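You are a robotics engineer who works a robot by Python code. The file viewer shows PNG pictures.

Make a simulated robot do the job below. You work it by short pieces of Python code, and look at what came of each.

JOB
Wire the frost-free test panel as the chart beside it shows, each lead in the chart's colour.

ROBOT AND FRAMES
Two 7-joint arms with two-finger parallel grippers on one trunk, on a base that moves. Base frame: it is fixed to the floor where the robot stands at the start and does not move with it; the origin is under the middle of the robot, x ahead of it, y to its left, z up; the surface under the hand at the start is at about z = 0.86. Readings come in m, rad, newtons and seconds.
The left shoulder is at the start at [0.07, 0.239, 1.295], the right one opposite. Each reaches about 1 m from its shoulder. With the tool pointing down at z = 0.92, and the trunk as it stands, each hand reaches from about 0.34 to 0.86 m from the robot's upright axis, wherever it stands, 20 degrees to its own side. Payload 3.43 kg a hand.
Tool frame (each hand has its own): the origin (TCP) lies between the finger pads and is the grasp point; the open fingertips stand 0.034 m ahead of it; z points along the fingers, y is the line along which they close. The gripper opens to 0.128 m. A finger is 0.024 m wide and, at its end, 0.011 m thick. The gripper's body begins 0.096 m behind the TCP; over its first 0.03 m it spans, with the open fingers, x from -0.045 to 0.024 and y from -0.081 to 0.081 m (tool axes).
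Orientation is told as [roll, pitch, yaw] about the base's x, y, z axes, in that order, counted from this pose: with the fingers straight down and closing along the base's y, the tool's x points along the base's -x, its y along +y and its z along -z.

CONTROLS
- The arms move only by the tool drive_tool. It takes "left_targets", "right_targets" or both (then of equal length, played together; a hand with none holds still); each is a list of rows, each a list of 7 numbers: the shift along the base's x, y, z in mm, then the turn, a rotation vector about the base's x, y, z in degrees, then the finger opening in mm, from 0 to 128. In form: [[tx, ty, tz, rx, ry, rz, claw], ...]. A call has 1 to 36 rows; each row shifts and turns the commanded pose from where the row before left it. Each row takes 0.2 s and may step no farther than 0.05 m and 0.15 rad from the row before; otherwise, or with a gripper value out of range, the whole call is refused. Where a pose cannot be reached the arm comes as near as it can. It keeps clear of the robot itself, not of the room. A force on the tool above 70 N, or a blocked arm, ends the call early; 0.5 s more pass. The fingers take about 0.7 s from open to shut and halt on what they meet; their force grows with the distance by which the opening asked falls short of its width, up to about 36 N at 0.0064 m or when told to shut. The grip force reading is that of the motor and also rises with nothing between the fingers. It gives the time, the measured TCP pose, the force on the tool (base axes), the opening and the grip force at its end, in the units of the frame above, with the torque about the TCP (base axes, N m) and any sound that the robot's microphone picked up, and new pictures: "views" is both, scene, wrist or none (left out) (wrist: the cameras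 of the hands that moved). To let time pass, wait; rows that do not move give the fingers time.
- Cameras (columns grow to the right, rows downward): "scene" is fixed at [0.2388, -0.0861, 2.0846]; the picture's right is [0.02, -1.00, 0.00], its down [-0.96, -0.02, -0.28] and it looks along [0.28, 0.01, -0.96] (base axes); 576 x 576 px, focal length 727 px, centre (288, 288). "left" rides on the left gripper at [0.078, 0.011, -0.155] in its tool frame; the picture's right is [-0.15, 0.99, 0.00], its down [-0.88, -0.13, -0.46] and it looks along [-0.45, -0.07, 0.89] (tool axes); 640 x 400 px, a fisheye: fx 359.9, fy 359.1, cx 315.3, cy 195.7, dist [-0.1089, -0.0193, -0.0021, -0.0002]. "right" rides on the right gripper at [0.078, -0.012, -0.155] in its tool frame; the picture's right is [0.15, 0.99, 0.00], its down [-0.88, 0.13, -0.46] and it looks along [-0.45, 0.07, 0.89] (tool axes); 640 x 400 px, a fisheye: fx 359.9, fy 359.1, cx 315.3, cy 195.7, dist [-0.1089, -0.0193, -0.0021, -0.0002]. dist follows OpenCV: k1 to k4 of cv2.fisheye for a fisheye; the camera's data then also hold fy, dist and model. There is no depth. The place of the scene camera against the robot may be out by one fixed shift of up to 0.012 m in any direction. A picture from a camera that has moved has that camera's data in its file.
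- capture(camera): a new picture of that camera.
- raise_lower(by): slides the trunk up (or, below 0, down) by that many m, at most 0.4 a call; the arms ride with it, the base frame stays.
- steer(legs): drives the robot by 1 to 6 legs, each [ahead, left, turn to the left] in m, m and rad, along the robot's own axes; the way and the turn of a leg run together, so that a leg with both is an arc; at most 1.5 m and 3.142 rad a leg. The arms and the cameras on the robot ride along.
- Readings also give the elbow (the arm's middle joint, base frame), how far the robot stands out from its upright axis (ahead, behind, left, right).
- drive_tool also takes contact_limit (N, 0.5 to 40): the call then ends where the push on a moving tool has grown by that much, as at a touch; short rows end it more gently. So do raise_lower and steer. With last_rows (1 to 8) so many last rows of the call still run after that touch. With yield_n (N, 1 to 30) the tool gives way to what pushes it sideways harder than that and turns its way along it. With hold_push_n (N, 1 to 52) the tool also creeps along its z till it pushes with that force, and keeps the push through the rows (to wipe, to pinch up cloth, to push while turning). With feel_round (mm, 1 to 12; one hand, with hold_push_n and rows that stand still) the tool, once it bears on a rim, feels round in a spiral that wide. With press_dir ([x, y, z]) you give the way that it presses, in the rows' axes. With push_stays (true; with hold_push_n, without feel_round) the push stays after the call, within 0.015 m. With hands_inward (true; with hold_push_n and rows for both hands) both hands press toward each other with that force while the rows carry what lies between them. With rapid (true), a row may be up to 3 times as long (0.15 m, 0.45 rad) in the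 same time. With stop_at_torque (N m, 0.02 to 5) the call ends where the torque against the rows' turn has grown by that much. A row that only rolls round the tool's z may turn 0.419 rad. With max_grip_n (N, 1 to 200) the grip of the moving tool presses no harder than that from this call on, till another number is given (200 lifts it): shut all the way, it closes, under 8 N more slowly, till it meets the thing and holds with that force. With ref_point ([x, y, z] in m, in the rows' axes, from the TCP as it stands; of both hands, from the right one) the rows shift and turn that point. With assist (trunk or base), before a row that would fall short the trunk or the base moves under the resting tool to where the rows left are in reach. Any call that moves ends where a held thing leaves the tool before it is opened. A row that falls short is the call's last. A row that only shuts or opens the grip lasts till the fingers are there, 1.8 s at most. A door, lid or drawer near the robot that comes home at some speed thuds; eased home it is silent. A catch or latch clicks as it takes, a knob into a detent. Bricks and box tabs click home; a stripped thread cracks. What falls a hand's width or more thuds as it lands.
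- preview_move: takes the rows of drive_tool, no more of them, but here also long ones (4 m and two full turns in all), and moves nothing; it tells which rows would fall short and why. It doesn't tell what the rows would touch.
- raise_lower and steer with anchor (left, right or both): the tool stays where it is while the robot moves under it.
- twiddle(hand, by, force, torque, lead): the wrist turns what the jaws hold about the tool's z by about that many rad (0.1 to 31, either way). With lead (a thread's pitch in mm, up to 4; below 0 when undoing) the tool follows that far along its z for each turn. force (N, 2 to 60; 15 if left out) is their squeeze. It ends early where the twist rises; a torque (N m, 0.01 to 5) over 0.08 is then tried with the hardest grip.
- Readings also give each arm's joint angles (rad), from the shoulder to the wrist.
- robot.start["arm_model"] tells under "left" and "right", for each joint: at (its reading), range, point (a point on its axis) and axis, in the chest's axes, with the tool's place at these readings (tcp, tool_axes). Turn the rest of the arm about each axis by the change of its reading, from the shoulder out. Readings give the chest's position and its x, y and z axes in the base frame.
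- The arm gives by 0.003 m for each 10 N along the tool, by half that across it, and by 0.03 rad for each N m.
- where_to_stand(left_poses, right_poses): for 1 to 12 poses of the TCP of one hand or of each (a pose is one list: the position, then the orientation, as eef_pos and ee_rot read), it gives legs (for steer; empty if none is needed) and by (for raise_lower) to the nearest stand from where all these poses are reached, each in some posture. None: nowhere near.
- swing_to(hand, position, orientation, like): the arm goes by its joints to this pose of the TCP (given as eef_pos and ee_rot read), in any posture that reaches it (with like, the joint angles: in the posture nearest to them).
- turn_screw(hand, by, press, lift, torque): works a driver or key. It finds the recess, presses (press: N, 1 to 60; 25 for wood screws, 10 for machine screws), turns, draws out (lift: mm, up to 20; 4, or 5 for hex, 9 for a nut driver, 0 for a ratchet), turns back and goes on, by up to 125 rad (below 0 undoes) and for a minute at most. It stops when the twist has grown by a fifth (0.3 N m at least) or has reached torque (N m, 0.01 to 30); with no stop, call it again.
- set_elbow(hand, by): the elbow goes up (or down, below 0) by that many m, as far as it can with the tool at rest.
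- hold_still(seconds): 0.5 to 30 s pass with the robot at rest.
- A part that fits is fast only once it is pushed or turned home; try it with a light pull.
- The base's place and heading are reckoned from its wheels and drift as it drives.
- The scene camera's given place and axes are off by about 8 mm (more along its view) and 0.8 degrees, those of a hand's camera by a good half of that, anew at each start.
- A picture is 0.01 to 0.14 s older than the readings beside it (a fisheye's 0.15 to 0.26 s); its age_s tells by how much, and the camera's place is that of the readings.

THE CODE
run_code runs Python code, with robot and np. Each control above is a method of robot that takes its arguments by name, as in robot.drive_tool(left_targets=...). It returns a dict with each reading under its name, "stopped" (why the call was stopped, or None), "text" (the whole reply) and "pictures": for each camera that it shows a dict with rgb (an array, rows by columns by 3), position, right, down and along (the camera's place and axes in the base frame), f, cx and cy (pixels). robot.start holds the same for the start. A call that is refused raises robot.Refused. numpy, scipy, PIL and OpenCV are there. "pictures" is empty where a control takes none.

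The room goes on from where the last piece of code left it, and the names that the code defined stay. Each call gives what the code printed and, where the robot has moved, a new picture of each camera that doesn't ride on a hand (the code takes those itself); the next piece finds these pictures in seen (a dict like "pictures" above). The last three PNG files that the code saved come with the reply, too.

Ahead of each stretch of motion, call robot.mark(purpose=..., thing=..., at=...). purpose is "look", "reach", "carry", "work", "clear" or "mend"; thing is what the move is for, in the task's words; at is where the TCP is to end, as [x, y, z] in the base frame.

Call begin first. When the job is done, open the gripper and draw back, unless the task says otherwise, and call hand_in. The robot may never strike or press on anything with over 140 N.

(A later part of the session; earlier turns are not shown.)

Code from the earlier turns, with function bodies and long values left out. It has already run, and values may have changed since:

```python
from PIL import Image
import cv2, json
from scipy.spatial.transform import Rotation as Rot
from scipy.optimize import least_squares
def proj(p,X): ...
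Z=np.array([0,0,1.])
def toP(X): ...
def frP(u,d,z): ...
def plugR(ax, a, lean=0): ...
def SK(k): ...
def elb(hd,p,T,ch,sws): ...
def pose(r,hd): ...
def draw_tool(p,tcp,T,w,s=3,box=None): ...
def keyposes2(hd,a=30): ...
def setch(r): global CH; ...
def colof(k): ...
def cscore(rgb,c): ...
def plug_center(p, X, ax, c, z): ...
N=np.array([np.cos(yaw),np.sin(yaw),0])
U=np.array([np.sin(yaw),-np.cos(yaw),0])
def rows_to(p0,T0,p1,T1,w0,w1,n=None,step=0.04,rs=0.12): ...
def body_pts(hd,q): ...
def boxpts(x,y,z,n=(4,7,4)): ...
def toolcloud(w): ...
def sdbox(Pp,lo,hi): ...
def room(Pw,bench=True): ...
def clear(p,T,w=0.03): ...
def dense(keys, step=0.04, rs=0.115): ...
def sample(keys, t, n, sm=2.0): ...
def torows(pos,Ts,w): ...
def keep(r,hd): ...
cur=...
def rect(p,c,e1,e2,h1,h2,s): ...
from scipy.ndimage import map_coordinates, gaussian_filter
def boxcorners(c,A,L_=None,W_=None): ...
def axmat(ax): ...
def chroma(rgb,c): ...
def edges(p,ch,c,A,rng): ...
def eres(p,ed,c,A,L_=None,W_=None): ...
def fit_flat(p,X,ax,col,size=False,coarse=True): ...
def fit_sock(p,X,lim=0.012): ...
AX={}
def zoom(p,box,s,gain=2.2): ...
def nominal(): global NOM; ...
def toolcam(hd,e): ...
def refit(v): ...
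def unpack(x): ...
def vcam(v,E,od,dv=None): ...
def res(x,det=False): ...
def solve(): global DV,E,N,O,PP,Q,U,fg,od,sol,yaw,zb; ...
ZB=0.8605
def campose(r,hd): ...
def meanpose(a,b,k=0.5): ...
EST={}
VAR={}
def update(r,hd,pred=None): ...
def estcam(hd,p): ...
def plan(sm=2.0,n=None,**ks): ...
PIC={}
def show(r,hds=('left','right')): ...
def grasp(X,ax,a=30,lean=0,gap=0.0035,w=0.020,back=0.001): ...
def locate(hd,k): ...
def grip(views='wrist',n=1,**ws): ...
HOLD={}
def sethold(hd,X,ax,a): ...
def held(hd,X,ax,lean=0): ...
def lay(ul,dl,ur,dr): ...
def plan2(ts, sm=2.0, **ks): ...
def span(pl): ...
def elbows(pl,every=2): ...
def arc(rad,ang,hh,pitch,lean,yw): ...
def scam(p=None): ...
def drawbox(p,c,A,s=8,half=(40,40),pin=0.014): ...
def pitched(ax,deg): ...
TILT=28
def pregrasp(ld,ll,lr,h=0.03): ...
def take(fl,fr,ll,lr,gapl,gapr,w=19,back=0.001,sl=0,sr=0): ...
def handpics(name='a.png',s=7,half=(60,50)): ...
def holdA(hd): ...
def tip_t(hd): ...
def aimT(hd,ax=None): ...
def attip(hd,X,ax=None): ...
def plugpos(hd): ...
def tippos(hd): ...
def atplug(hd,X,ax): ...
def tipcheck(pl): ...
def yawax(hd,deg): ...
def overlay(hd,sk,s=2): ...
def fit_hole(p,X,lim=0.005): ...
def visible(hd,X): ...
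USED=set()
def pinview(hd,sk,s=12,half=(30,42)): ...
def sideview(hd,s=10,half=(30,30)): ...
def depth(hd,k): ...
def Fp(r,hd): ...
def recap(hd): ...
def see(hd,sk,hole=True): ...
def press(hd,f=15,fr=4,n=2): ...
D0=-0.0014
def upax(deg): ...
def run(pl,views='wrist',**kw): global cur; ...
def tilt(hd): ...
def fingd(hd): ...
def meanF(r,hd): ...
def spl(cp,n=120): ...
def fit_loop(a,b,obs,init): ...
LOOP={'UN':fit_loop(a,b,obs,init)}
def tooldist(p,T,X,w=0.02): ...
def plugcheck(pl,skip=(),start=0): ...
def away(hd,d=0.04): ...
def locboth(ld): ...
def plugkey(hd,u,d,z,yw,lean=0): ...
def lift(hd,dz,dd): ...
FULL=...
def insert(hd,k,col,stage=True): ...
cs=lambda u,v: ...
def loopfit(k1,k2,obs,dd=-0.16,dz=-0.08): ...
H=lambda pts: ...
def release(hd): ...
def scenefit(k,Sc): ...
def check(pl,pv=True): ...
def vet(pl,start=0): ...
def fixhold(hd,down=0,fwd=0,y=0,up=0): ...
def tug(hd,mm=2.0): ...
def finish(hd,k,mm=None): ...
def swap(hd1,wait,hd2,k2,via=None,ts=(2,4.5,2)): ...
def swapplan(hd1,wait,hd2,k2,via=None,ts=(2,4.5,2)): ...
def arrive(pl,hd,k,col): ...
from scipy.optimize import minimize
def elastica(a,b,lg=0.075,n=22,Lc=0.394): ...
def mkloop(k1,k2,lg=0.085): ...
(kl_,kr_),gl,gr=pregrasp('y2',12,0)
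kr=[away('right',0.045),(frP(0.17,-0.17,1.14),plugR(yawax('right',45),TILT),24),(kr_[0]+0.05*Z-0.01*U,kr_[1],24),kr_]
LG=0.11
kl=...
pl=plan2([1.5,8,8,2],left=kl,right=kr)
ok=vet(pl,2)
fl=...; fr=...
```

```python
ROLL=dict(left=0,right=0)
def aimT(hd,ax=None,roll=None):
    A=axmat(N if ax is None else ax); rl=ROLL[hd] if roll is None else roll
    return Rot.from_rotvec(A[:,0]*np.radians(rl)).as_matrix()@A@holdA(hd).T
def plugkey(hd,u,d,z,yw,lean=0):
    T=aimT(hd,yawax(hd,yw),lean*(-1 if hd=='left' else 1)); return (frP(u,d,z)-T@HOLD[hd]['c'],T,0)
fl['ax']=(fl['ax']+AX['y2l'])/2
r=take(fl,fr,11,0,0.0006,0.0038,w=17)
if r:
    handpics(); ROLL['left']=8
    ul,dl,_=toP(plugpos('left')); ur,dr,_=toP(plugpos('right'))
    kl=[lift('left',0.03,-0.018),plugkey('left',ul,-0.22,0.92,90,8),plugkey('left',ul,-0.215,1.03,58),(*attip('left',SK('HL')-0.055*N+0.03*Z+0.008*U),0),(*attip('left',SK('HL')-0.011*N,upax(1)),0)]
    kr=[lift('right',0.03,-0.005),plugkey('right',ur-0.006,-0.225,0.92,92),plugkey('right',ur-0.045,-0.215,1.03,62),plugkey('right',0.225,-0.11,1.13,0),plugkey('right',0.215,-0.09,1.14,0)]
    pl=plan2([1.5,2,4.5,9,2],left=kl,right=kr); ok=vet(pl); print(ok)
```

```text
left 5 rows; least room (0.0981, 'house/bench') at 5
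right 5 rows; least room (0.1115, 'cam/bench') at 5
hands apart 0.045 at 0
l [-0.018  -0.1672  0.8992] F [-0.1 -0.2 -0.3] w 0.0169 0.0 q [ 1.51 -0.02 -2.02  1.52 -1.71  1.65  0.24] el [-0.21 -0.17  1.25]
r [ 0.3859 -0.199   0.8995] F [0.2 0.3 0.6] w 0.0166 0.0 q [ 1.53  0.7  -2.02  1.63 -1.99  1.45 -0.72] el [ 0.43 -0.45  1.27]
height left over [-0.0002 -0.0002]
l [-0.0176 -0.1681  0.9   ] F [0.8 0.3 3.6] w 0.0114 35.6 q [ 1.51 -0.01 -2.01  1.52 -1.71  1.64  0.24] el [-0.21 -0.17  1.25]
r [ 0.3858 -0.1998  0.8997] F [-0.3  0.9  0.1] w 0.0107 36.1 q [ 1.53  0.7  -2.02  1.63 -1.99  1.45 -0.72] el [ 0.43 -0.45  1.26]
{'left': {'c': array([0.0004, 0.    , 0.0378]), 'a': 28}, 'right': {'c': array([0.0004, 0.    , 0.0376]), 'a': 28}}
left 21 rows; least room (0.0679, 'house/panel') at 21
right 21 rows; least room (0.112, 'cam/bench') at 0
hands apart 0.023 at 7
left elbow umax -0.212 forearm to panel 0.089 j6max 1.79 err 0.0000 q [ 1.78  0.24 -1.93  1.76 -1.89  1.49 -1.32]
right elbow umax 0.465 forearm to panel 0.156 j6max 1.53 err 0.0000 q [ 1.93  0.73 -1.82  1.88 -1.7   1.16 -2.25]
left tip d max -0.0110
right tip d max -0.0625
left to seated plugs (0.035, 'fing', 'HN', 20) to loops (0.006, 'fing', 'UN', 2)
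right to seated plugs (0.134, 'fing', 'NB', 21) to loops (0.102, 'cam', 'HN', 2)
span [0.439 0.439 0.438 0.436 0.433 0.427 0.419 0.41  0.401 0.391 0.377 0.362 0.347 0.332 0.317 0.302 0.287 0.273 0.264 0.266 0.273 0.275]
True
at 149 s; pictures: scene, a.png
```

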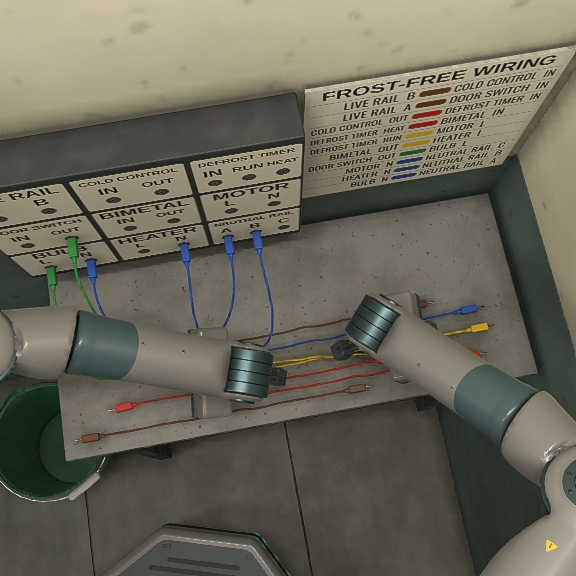

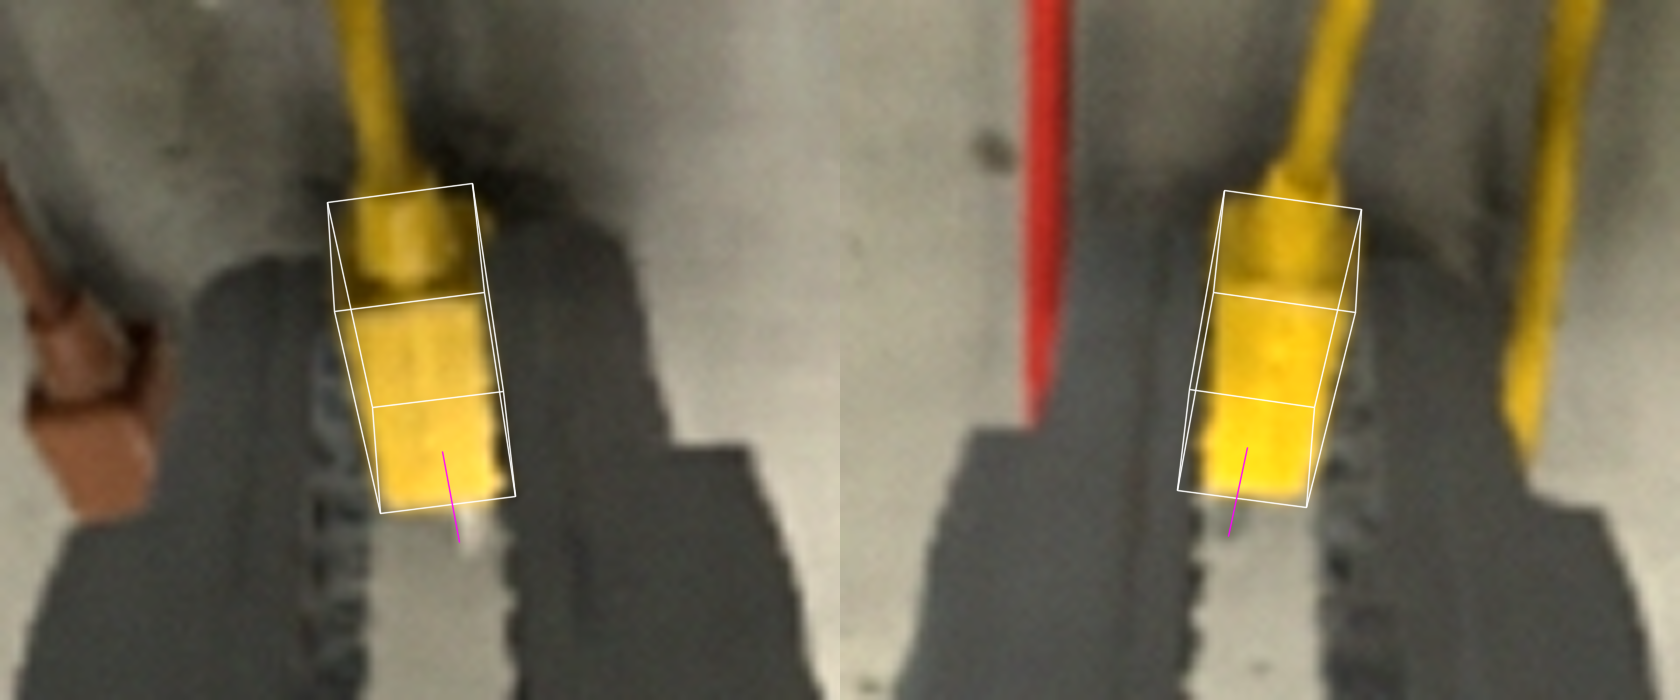

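```python
arrive(pl,'left','HL','yellow')
```

```text
l [-0.0256 -0.0561  1.0589] F [-0.2 -0.3  0.7] w 0.0114 36.3 q [ 1.78  0.24 -1.93  1.76 -1.9   1.48 -1.32] el [-0.32 -0.15  1.37]
r [ 0.2155 -0.1076  1.1733] F [ 0.  -0.4 -0.8] w 0.0107 36.3 q [ 1.93  0.74 -1.83  1.89 -1.7   1.16 -2.24] el [ 0.43 -0.48  1.41]
left sees ['NC'] hole 0.74 shift [ 1.2  0.7 -0.7] rot [ 0.03  0.01 -0.01] res 0.12
[ 1.1 -9.8 -0.9] [0.2 1. ]
right sees ['LB', 'BI', 'BO', 'ML', 'NC'] hole 0.00 shift [ 0.6 -0.1 -0.3] rot [ 0.02  0.04 -0.04] res 0.14
at 153 s; pictures: scene, a.png, b.png
```

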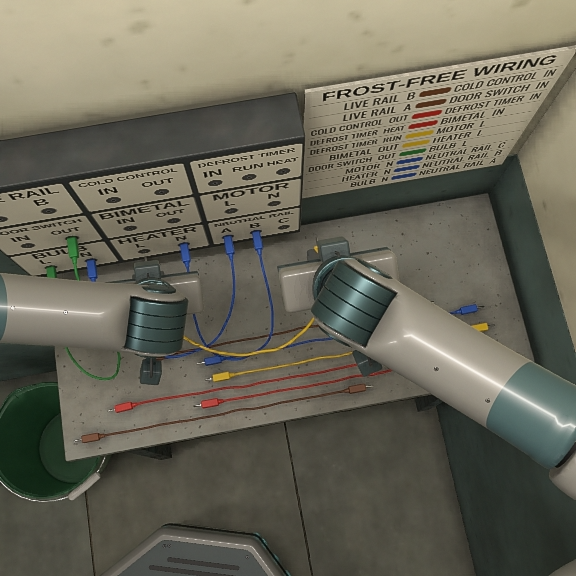

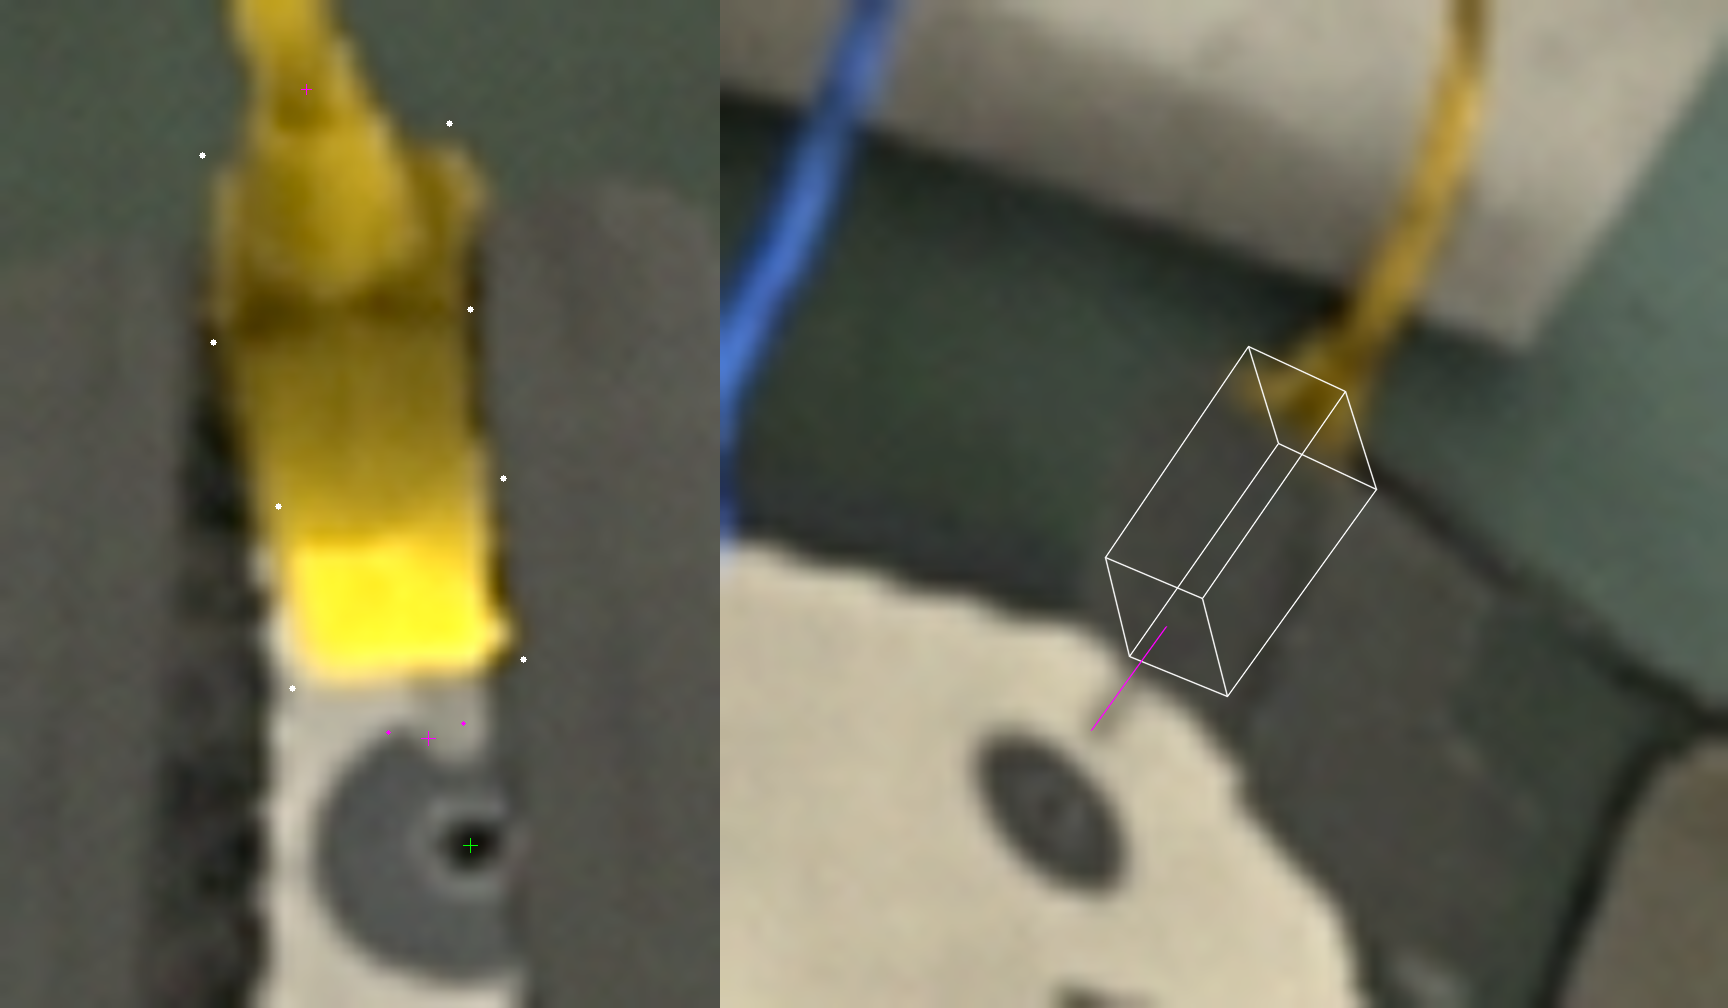

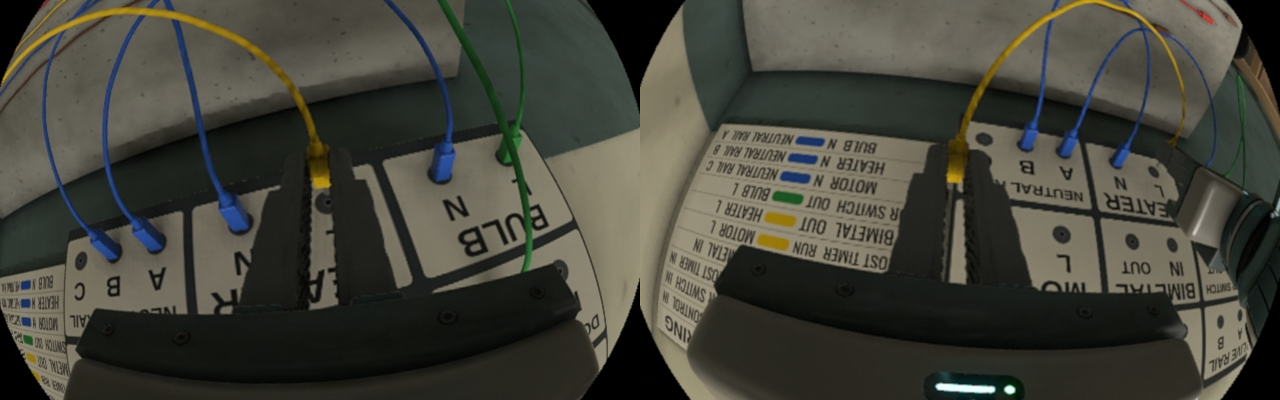

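```python
REF={}
def vismask(hd,p,pose_,X):
    t,T=pose_; o=T.T@(p['position']-t); x=(X-t)@T; ok=np.ones(len(X),bool)
    for s in np.linspace(0.1,0.98,45):
        q_=o+s*(x-o); ok&=(sdbox(q_,(-.04,-.07,-.16),(.023,.07,-.1))>0.003)&(sdbox(q_,(-.014,-.03,-.1),(.014,.03,.05))>0.002)
    uv=proj(p,X); return ok&(uv[:,0]>10)&(uv[:,0]<630)&(uv[:,1]>10)&(uv[:,1]<390)&(np.hypot(uv[:,0]-315,uv[:,1]-196)<290)
def grey(p):
    f=p['rgb'].astype(float); g=np.log(gaussian_filter(f.mean(2),0.9)+8); g=g-gaussian_filter(g,10)
    sat=(f.max(2)-f.min(2))/(f.max(2)+10); return g,cv2.dilate((sat>0.33).astype(np.uint8),np.ones((9,9),np.uint8))
def smp(g,uv): return map_coordinates(g,[uv[:,1],uv[:,0]],order=1,mode='nearest')
def trackpanel(hd,sk):
    p0,e0=REF[hd]; p=PIC[hd]; u0,_,z0=toP(SK(sk))
    uu,zz=np.meshgrid(np.arange(max(-.208,u0-.16),min(.208,u0+.16),0.0013),np.arange(max(1.003,z0-.12),min(1.30,z0+.12),0.0013)); X=frP(uu.ravel(),0*uu.ravel(),zz.ravel())
    g0,m0=grey(p0); g1,m1=grey(p); gm=np.hypot(*np.gradient(g0)); X=X[smp(gm,proj(p0,X))>0.05]
    X=X[vismask(hd,p0,e0,X)&vismask(hd,p,EST[hd],X)]; X=X[(smp(m0.astype(float),proj(p0,X))<.1)&(smp(m1.astype(float),proj(p,X))<.1)]
    if len(X)<150: print('few points',len(X)); return
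    v0=smp(g0,proj(p0,X)); t,T=EST[hd]
    def cam(x):
        c=dict(p); Rz=Rot.from_rotvec(x[3:]).as_matrix(); c['position']=t+Rz@(p['position']-t)+x[:3]
        for k in('right','down','along'): c[k]=Rz@p[k]
        return c
    so=least_squares(lambda y:np.r_[(smp(g1,proj(cam(y/1000),X))-v0)/0.08,y[:3]/1.5,y[3:]/2.0],np.zeros(6),loss='cauchy',diff_step=None,jac='3-point'); x=so.x/1000
    EST[hd]=(t+x[:3],Rot.from_rotvec(x[3:]).as_matrix()@T); PIC[hd]=cam(x); VAR[hd]=0.1
    print(hd,'tracked',len(X),'shift',np.round(np.array([x[:3]@a for a in(U,N,Z)])*1000,1),'rot',np.round(np.degrees(x[3:]),2),'res %.2f'%np.median(np.abs(so.fun)))
def insert(hd,k,col):
    robot.mark(purpose='work',thing='%s plug into %s'%(col,FULL[k]),at=list(map(float,attip(hd,SK(k)+0.012*N)[0])))
    REF[hd]=(PIC[hd],EST[hd])
    r=run(plan2([2],sm=0,**{hd:[(*attip(hd,SK(k)+(D0-0.003)*N,upax(1)),0)]})); see(hd,k,False); trackpanel(hd,k); print('at mouth',depth(hd,k))
    a=pinview(hd,k)
    k1=attip(hd,SK(k)+(D0-0.001)*N,upax(1)); k2=(k1[0]+0.025*N,k1[1])
    pl={hd:sample([(*EST[hd],0),(*k1,0),(*k2,0)],np.array([0,1,11.]),11,0)}
    t0=cur['time_s']; r=run(pl,contact_limit=16); snap='snap' in r['text']; see(hd,k,False); trackpanel(hd,k); e=depth(hd,k); print('took %.1f'%(r['time_s']-t0),'snap',snap,e,tilt(hd),fingd(hd))
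    Image.fromarray(np.hstack([a,pinview(hd,k)])).save('a.png')
    return snap
def finish(hd,k,mm=None):
    f=Fp(cur,hd)[1]; mm=mm or float(np.clip((3.0-f)/1.5,3.0,5.0)); d0=depth(hd,k)[1]
    r=tug(hd,mm); see(hd,k,False); trackpanel(hd,k); e=depth(hd,k); F=meanF(r,hd); print('pull %.1f mm'%mm,F,'depth',d0,'->',e[1])
    ok=F[1]>1.0 and e[1]>d0-1.5
    if ok: USED.add(k)
    return ok
REF['left']=(PIC['left'],EST['left']); sv=(PIC['left'],EST['left'])
EST['left']=(EST['left'][0]+np.array([.001,-.001,.0008]),EST['left'][1]); PIC['left']=estcam('left',PIC['left']); trackpanel('left','HL'); print('self-test',(EST['left'][0]-sv[1][0])*1000); PIC['left'],EST['left']=sv
fixhold('left',0,0,1.1)
ok=insert('left','HL','yellow') and finish('left','HL'); print(ok)
```

```text
left tracked 1950 shift [-1.2 -0.8 -0.8] rot [0. 0. 0.] res 0.00
self-test [ 0.0001 -0.0003  0.0001]
l [-0.0245 -0.0499  1.0589] F [-0.3  0.7 -0.5] w 0.0114 35.9 q [ 1.78  0.24 -1.93  1.74 -1.89  1.48 -1.33] el [-0.32 -0.15  1.37]
left sees ['NC'] hole 0.00 shift [-0.2  0.1 -0.2] rot [0. 0. 0.] res 0.02
left tracked 1917 shift [ 0.7 -0.2  0.1] rot [0.07 0.   0.17] res 0.22
at mouth [ 0.  -4.5 -0.1]
STOPPED stopped in row 11 (left hand): the force on the tool changed by as much as was asked; the commanded pose now lies on the row's line, as far along as the tool got
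['heard: snap', "stopped in row 11 (left hand): the force on the tool changed by as much as was asked; the commanded pose now lies on the row's line, as far along as the tool got"]
l [-0.0252 -0.0334  1.0606] F [ 0.4 -5.3  1.2] w 0.0113 35.8 q [ 1.77  0.24 -1.92  1.69 -1.88  1.46 -1.4 ] el [-0.32 -0.15  1.37]
left sees ['NC'] hole 0.00 shift [-0.1  0.4  0.3] rot [-0.   -0.    0.01] res 0.02
left tracked 1832 shift [ 0.9 -0.2 -0.3] rot [ 0.04 -0.15  0.19] res 0.29
took 2.8 snap True [-0.4 11.7  0.9] [-0.1 -0. ] [-6.7 -6.7]
l [-0.0249 -0.0367  1.0599] F [ 2.3  5.5 -0.1] w 0.0113 35.9 q [ 1.78  0.25 -1.93  1.72 -1.91  1.46 -1.36] el [-0.32 -0.15  1.37]
left sees ['NC'] hole 0.00 shift [-0.6  1.8  1.4] rot [-0.03 -0.02  0.04] res 0.11
left tracked 1820 shift [ 0.6  0.7 -1.8] rot [-0.12 -0.88 -0.13] res 0.28
pull 5.0 mm [1.7 4.1 1.4] depth 11.7 -> 11.5
True
at 158 s; pictures: scene, a.png
```

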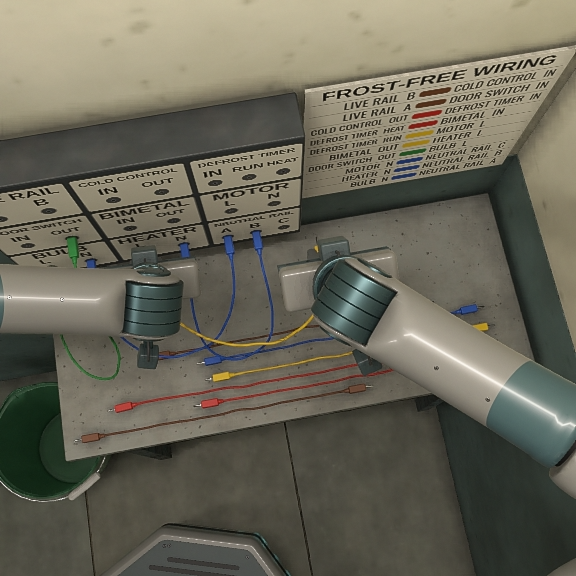

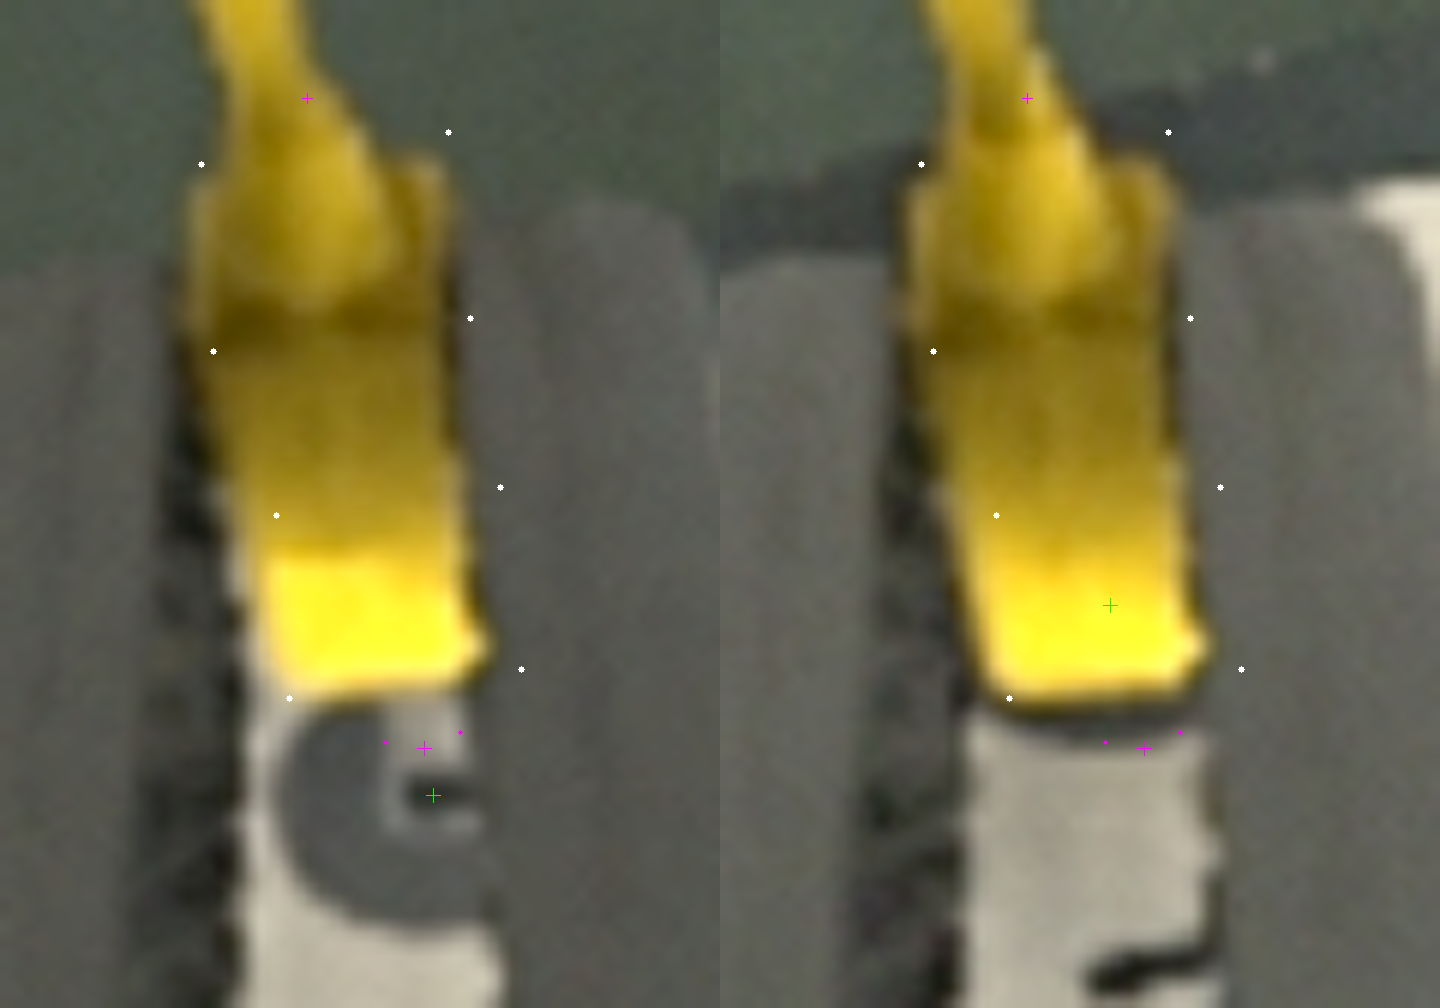

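```python
def swapplan(hd1,w1,w2,hd2,k2,via=None,ts=(2,4.5,2.5)):
    a1=away(hd1,0.035); s=SK(k2)
    v2=via or attip(hd2,s-0.03*N+0.012*Z+(0.04 if hd2=='right' else -0.04)*U,upax(1))
    pl=plan2(list(ts),**{hd1:[a1,(*w1,21),(*w2,21)],hd2:[(*EST[hd2],0),(*v2,0),(*attip(hd2,s-0.011*N,upax(1)),0)]})
    return pl,vet(pl,2)
release('left'); ROLL['left']=0
Tw=plugR(yawax('left',15),TILT)
pl,ok=swapplan('left',(frP(-0.09,-0.215,1.14),Tw),(frP(-0.155,-0.235,1.11),Tw),'right','BO',via=attip('right',SK('BO')-0.03*N+0.012*Z+0.07*U,upax(1)))
if ok: arrive(pl,'right','BO','yellow')
```

```text
l [-0.0256 -0.0346  1.0596] F [-0.2 -0.5  0.1] w 0.0209 0.1 q [ 1.78  0.25 -1.93  1.71 -1.91  1.46 -1.37] el [-0.32 -0.15  1.37]
left 11 rows; least room (0.047, 'house/panel') at 0
right 11 rows; least room (0.0679, 'house/panel') at 11
hands apart 0.058 at 6
left elbow umax -0.318 forearm to panel 0.089 j6max 1.67 err 0.0000 q [ 1.91  0.4  -1.83  2.46 -1.72  1.67 -0.54]
right elbow umax 0.435 forearm to panel 0.132 j6max 1.19 err 0.0000 q [ 1.89  0.33 -1.8   1.77 -1.78  1.19 -1.92]
right tip d max -0.0110
left to seated plugs (0.007, 'fing', 'HL', 2) to loops (0.006, 'fing', 'UL', 6)
right to seated plugs (0.092, 'fing', 'HN', 11) to loops (0.106, 'fing', 'HN', 11)
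l [-0.1549 -0.2357  1.1094] F [-0.  -0.6  0.5] w 0.0209 0.2 q [ 1.89  0.4  -1.81  2.46 -1.72  1.69 -0.55] el [-0.39 -0.16  1.41]
r [ 0.0301 -0.0564  1.1602] F [-0.1 -0.2  0.6] w 0.0107 35.9 q [ 1.89  0.34 -1.79  1.77 -1.78  1.19 -1.93] el [ 0.31 -0.36  1.42]
right sees ['DI', 'ML', 'MN', 'NC'] hole 0.74 shift [-0.7 -0.3  0.7] rot [-0.12 -0.02 -0.02] res 0.53
[ -0.6 -11.3   1.2] [-0.1  1. ]
left sees ['MN', 'NC'] hole 0.00 shift [-0.2 -0.5 -0.8] rot [ 0.02  0.03 -0.01] res 0.20
at 163 s; pictures: scene, a.png, b.png
```

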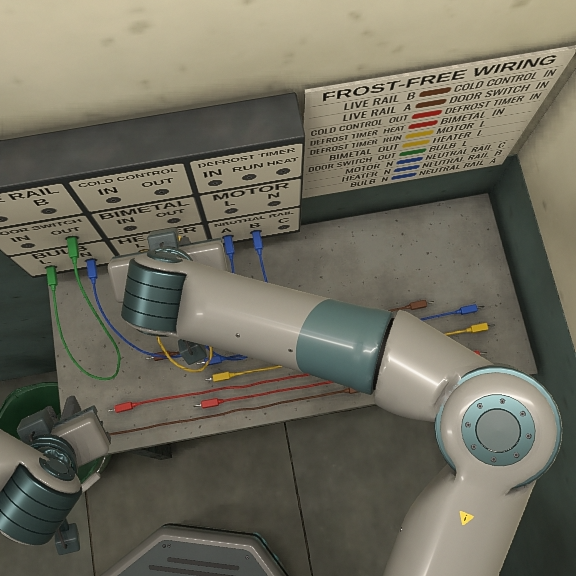

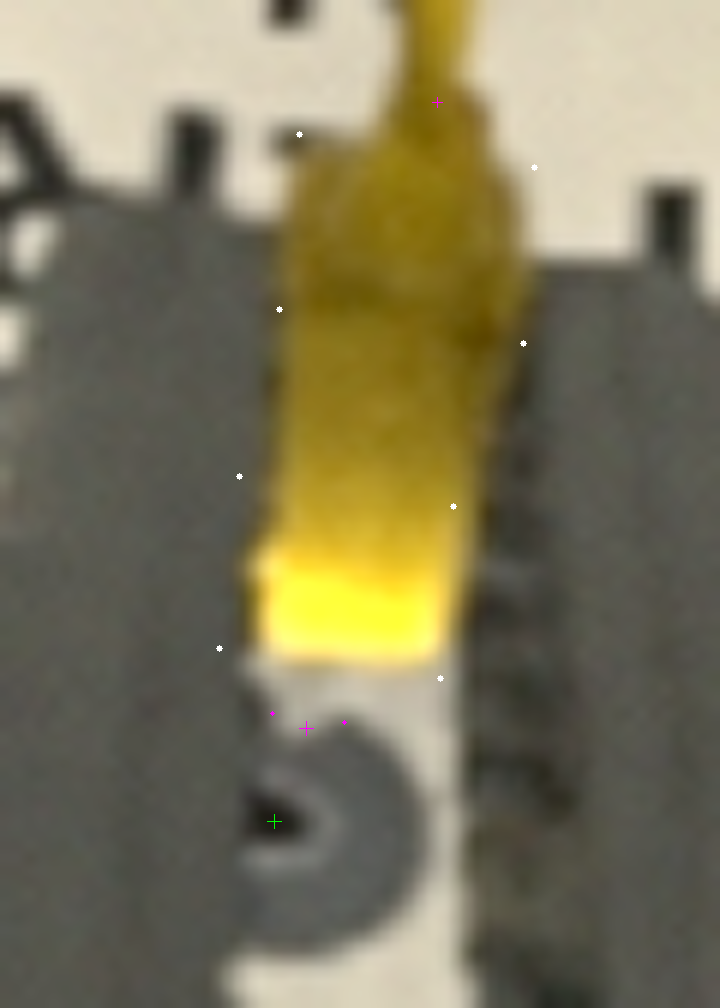

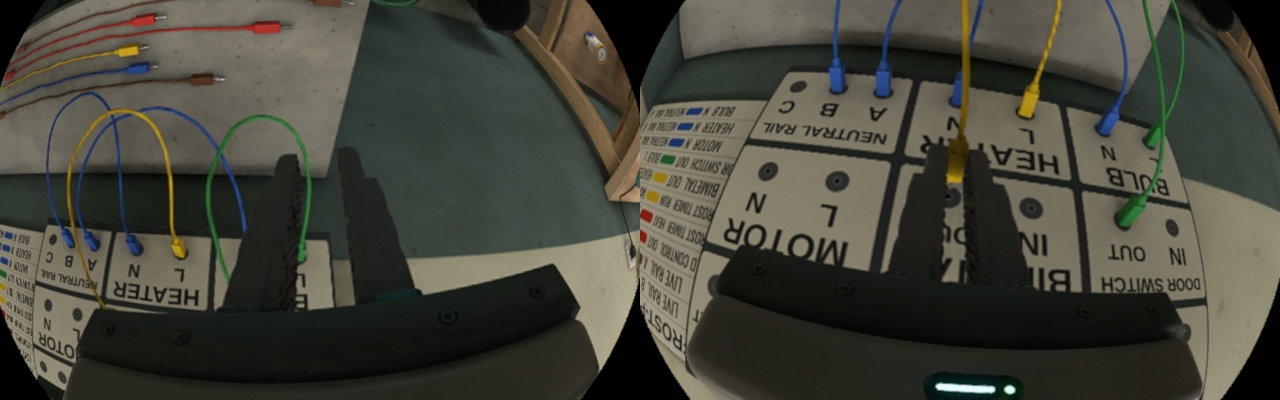

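```python
fixhold('right',0,-1.5,-0.3)
ok=insert('right','BO','yellow') and finish('right','BO'); print(ok)
```

```text
r [ 0.0303 -0.0486  1.1595] F [-0.1 -0.1 -0.2] w 0.0107 35.9 q [ 1.88  0.33 -1.79  1.74 -1.78  1.19 -1.94] el [ 0.3  -0.36  1.41]
right sees ['DI', 'BI', 'ML', 'MN', 'NC'] hole 0.00 shift [ 0.5 -1.  -0.6] rot [ 0.08  0.06 -0.13] res 0.32
right tracked 7386 shift [-0.5 -0.1  0.4] rot [-0.01  0.04 -0.15] res 0.22
at mouth [ 0.8 -5.9 -0.5]
STOPPED stopped in row 11 (right hand): the force on the tool changed by as much as was asked; the commanded pose now lies on the row's line, as far along as the tool got
['heard: snap', "stopped in row 11 (right hand): the force on the tool changed by as much as was asked; the commanded pose now lies on the row's line, as far along as the tool got"]
r [ 0.0293 -0.0316  1.16  ] F [ 0.7 -7.3  3.1] w 0.0107 36.0 q [ 1.87  0.3  -1.78  1.66 -1.75  1.19 -2.02] el [ 0.29 -0.35  1.41]
right sees ['DI', 'BI', 'ML', 'MN', 'NC'] hole 0.00 shift [0.5 0.3 0.5] rot [-0.02  0.01 -0.05] res 0.20
right tracked 7618 shift [-0.4 -0.1  0.4] rot [-0.02 -0.04 -0.12] res 0.30
took 2.7 snap True [-0.4 12.   0.5] [-0.3  0.2] [-4.6 -4.8]
r [ 0.0294 -0.032   1.1596] F [-0.1  3.8  3.1] w 0.0107 35.3 q [ 1.87  0.31 -1.79  1.7  -1.78  1.18 -1.98] el [ 0.3  -0.35  1.41]
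right sees ['DI', 'BI', 'ML', 'MN', 'NC'] hole 0.00 shift [ 0.5 -0.2 -0. ] rot [ 0.    0.02 -0.04] res 0.17
right tracked 7562 shift [-0.4 -0.1  0.4] rot [-0.   -0.   -0.09] res 0.28
pull 5.0 mm [-0.1  2.6  2.3] depth 12.0 -> 11.9
True
at 168 s; pictures: scene, a.png
```

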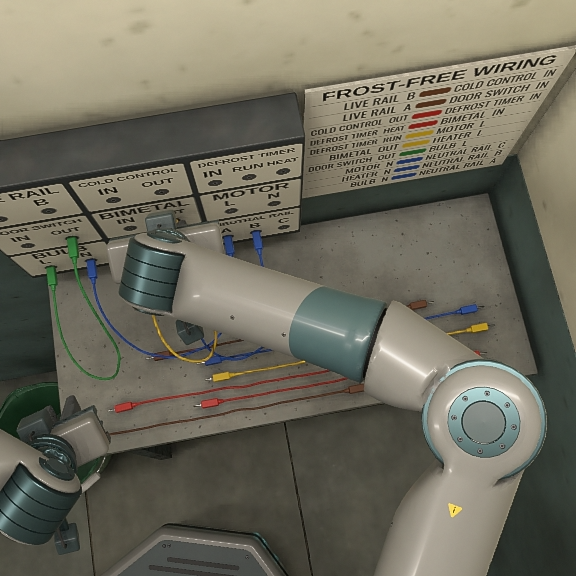

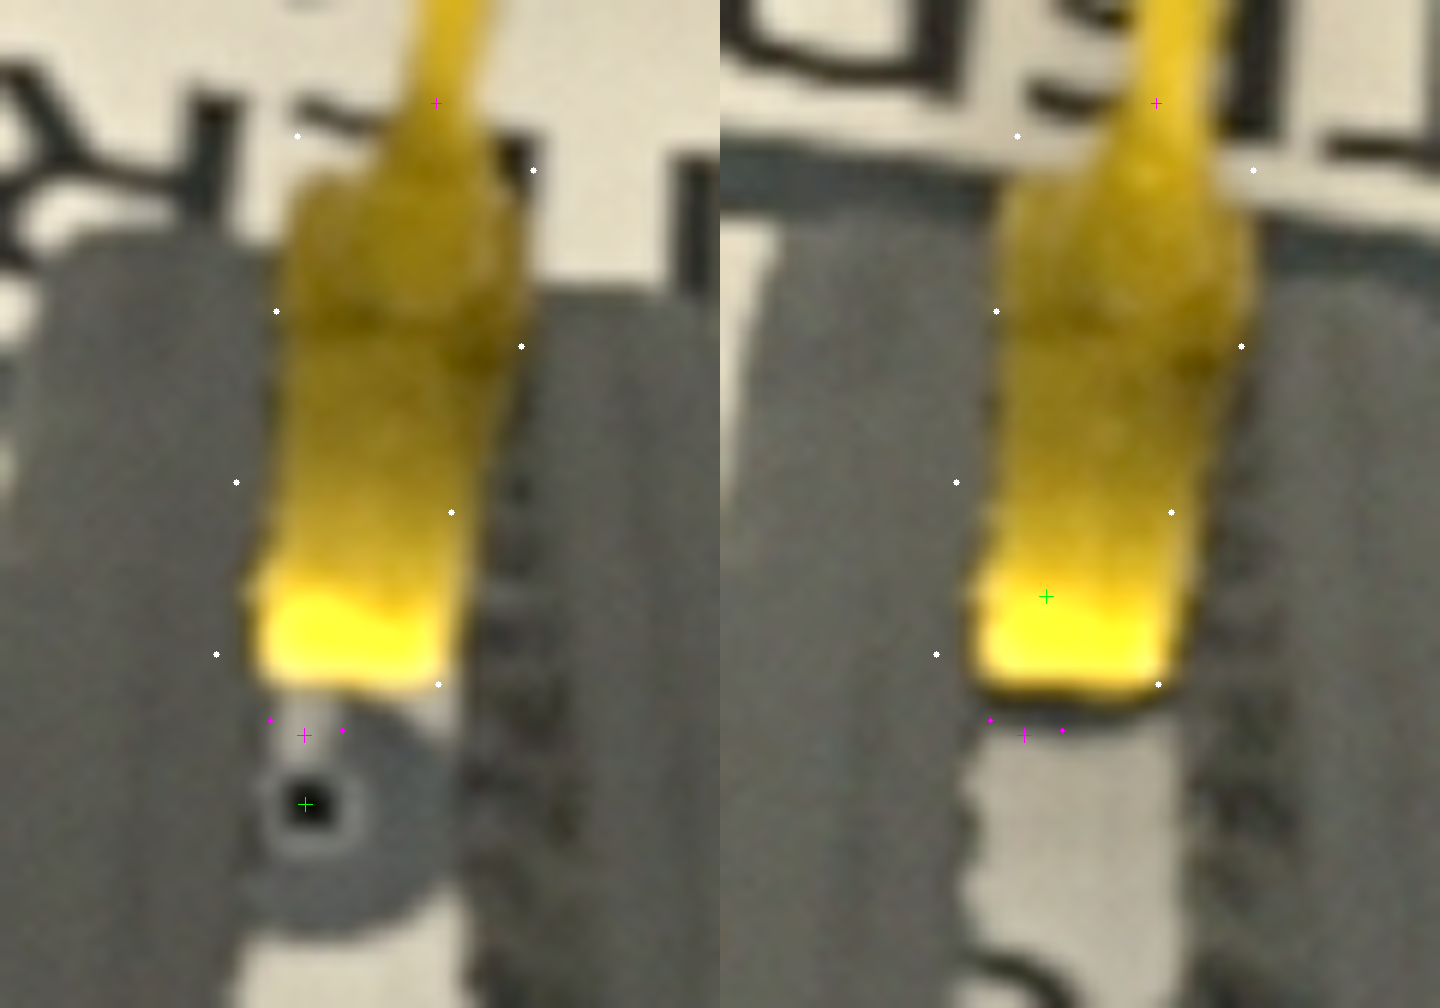

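```python
release('right'); LOOP['HL']=mkloop('HL','BO',0.105)
(kl_,_),gl,_=pregrasp('b1',9,0,0.016); (_,kr_),_,gr=pregrasp('b1',9,0)
kl=[(*EST['left'],21),(frP(-0.03,-0.27,1.02),plugR(yawax('left',65),TILT,-4),24),(kl_[0]+0.004*Z-0.075*N,kl_[1],22),(*kl_[:2],22)]
kr=[away('right',0.045),(frP(0.30,-0.14,1.12),plugR(yawax('right',55),TILT),24),(kr_[0]+0.04*Z-0.005*U,kr_[1],24),kr_]
pl=plan2([1.5,9,6,3],left=kl,right=kr); ok=vet(pl,2); print(ok)
for hd,g in(('left',gl),('right',gr)): print(hd,clear(*g),{k:tooldist(*g,c) for k,c in LOOP.items()})
print([ (i,k,tooldist(pl['left'][0][i],pl['left'][1][i],c)) for i in range(len(pl['left'][0])) for k,c in LOOP.items() if tooldist(pl['left'][0][i],pl['left'][1][i],c)[0]<0.012])
print('lowest tip',np.round([min((T@np.array([x,y,.034]))[2] for x in(-.012,.012) for y in(-.022,.022))+p[2]-ZB for p,T in zip(*pl['left'][:2])][-7:],3))
```

```text
r [ 0.0293 -0.033   1.1594] F [ 0.4  0.1 -0.3] w 0.0208 0.2 q [ 1.87  0.31 -1.79  1.69 -1.77  1.18 -1.99] el [ 0.3  -0.35  1.41]
left 22 rows; least room (0.1035, 'house/panel') at 22
right 22 rows; least room (0.045, 'house/panel') at 0
hands apart 0.044 at 22
left elbow umax -0.150 forearm to panel 0.092 j6max 1.75 err 0.0000 q [ 1.5  -0.17 -1.96  1.19 -1.59  1.69  0.16]
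right elbow umax 0.433 forearm to panel 0.131 j6max 1.46 err 0.0000 q [ 1.59  0.69 -2.04  1.39 -1.94  1.33 -1.05]
left to seated plugs (0.063, 'house', 'NA', 22) to loops (-0.012, 'fing', 'HN', 20)
right to seated plugs (0.015, 'fing', 'BO', 2) to loops (0.029, 'fing', 'HL', 2)
True
left (0.1011, 'house/panel') {'UN': (0.009, 'house'), 'HN': (-0.011, 'fing'), 'UL': (0.143, 'wrist'), 'HL': (0.023, 'wrist')}
right (0.0887, 'fing/rwall') {'UN': (0.198, 'cam'), 'HN': (0.144, 'cam'), 'UL': (0.338, 'wrist'), 'HL': (0.215, 'wrist')}
[(18, 'HL', (0.011, 'house')), (19, 'HN', (0.01, 'fing')), (20, 'HN', (-0.011, 'fing')), (21, 'UN', (0.007, 'fing')), (21, 'HN', (-0.012, 'fing')), (22, 'UN', (0.004, 'fing')), (22, 'HN', (-0.011, 'fing'))]
lowest tip [0.054 0.038 0.026 0.022 0.02  0.019 0.019]
at 169 s; pictures: scene
```

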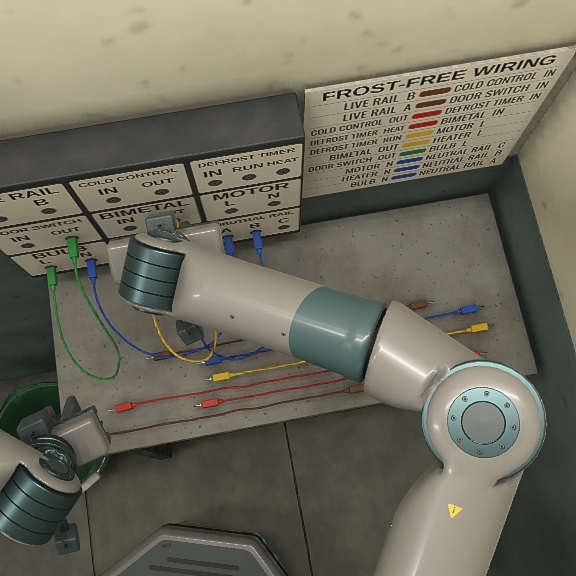

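```python
def goto_pick(pl,ld,thing,gl):
    robot.mark(purpose='reach',thing=thing,at=list(map(float,gl[0])))
    r=run(pl); Image.fromarray(np.hstack([PIC['left']['rgb'],PIC['right']['rgb']])).save('b.png'); return locboth(ld)
fl,fr=goto_pick(pl,'b1','blue lead (MOTOR N - NEUTRAL RAIL C)',gl)
```

```text
l [ 0.0524 -0.1617  0.9182] F [ 0.5  0.3 -0.2] w 0.022 0.1 q [ 1.52 -0.17 -2.    1.21 -1.55  1.66  0.17] el [-0.15 -0.2   1.26]
r [ 0.4568 -0.1457  0.929 ] F [-0.1  0.1  0.2] w 0.0239 0.0 q [ 1.59  0.69 -2.05  1.4  -1.94  1.33 -1.04] el [ 0.43 -0.45  1.29]
b1l moved [0.8 0.8 0. ] turn -1.6 88 0.63
b1r moved [-0.9  1.7  0. ] turn 1.3 82 0.38
at 175 s; pictures: scene, b.png, a.png
```

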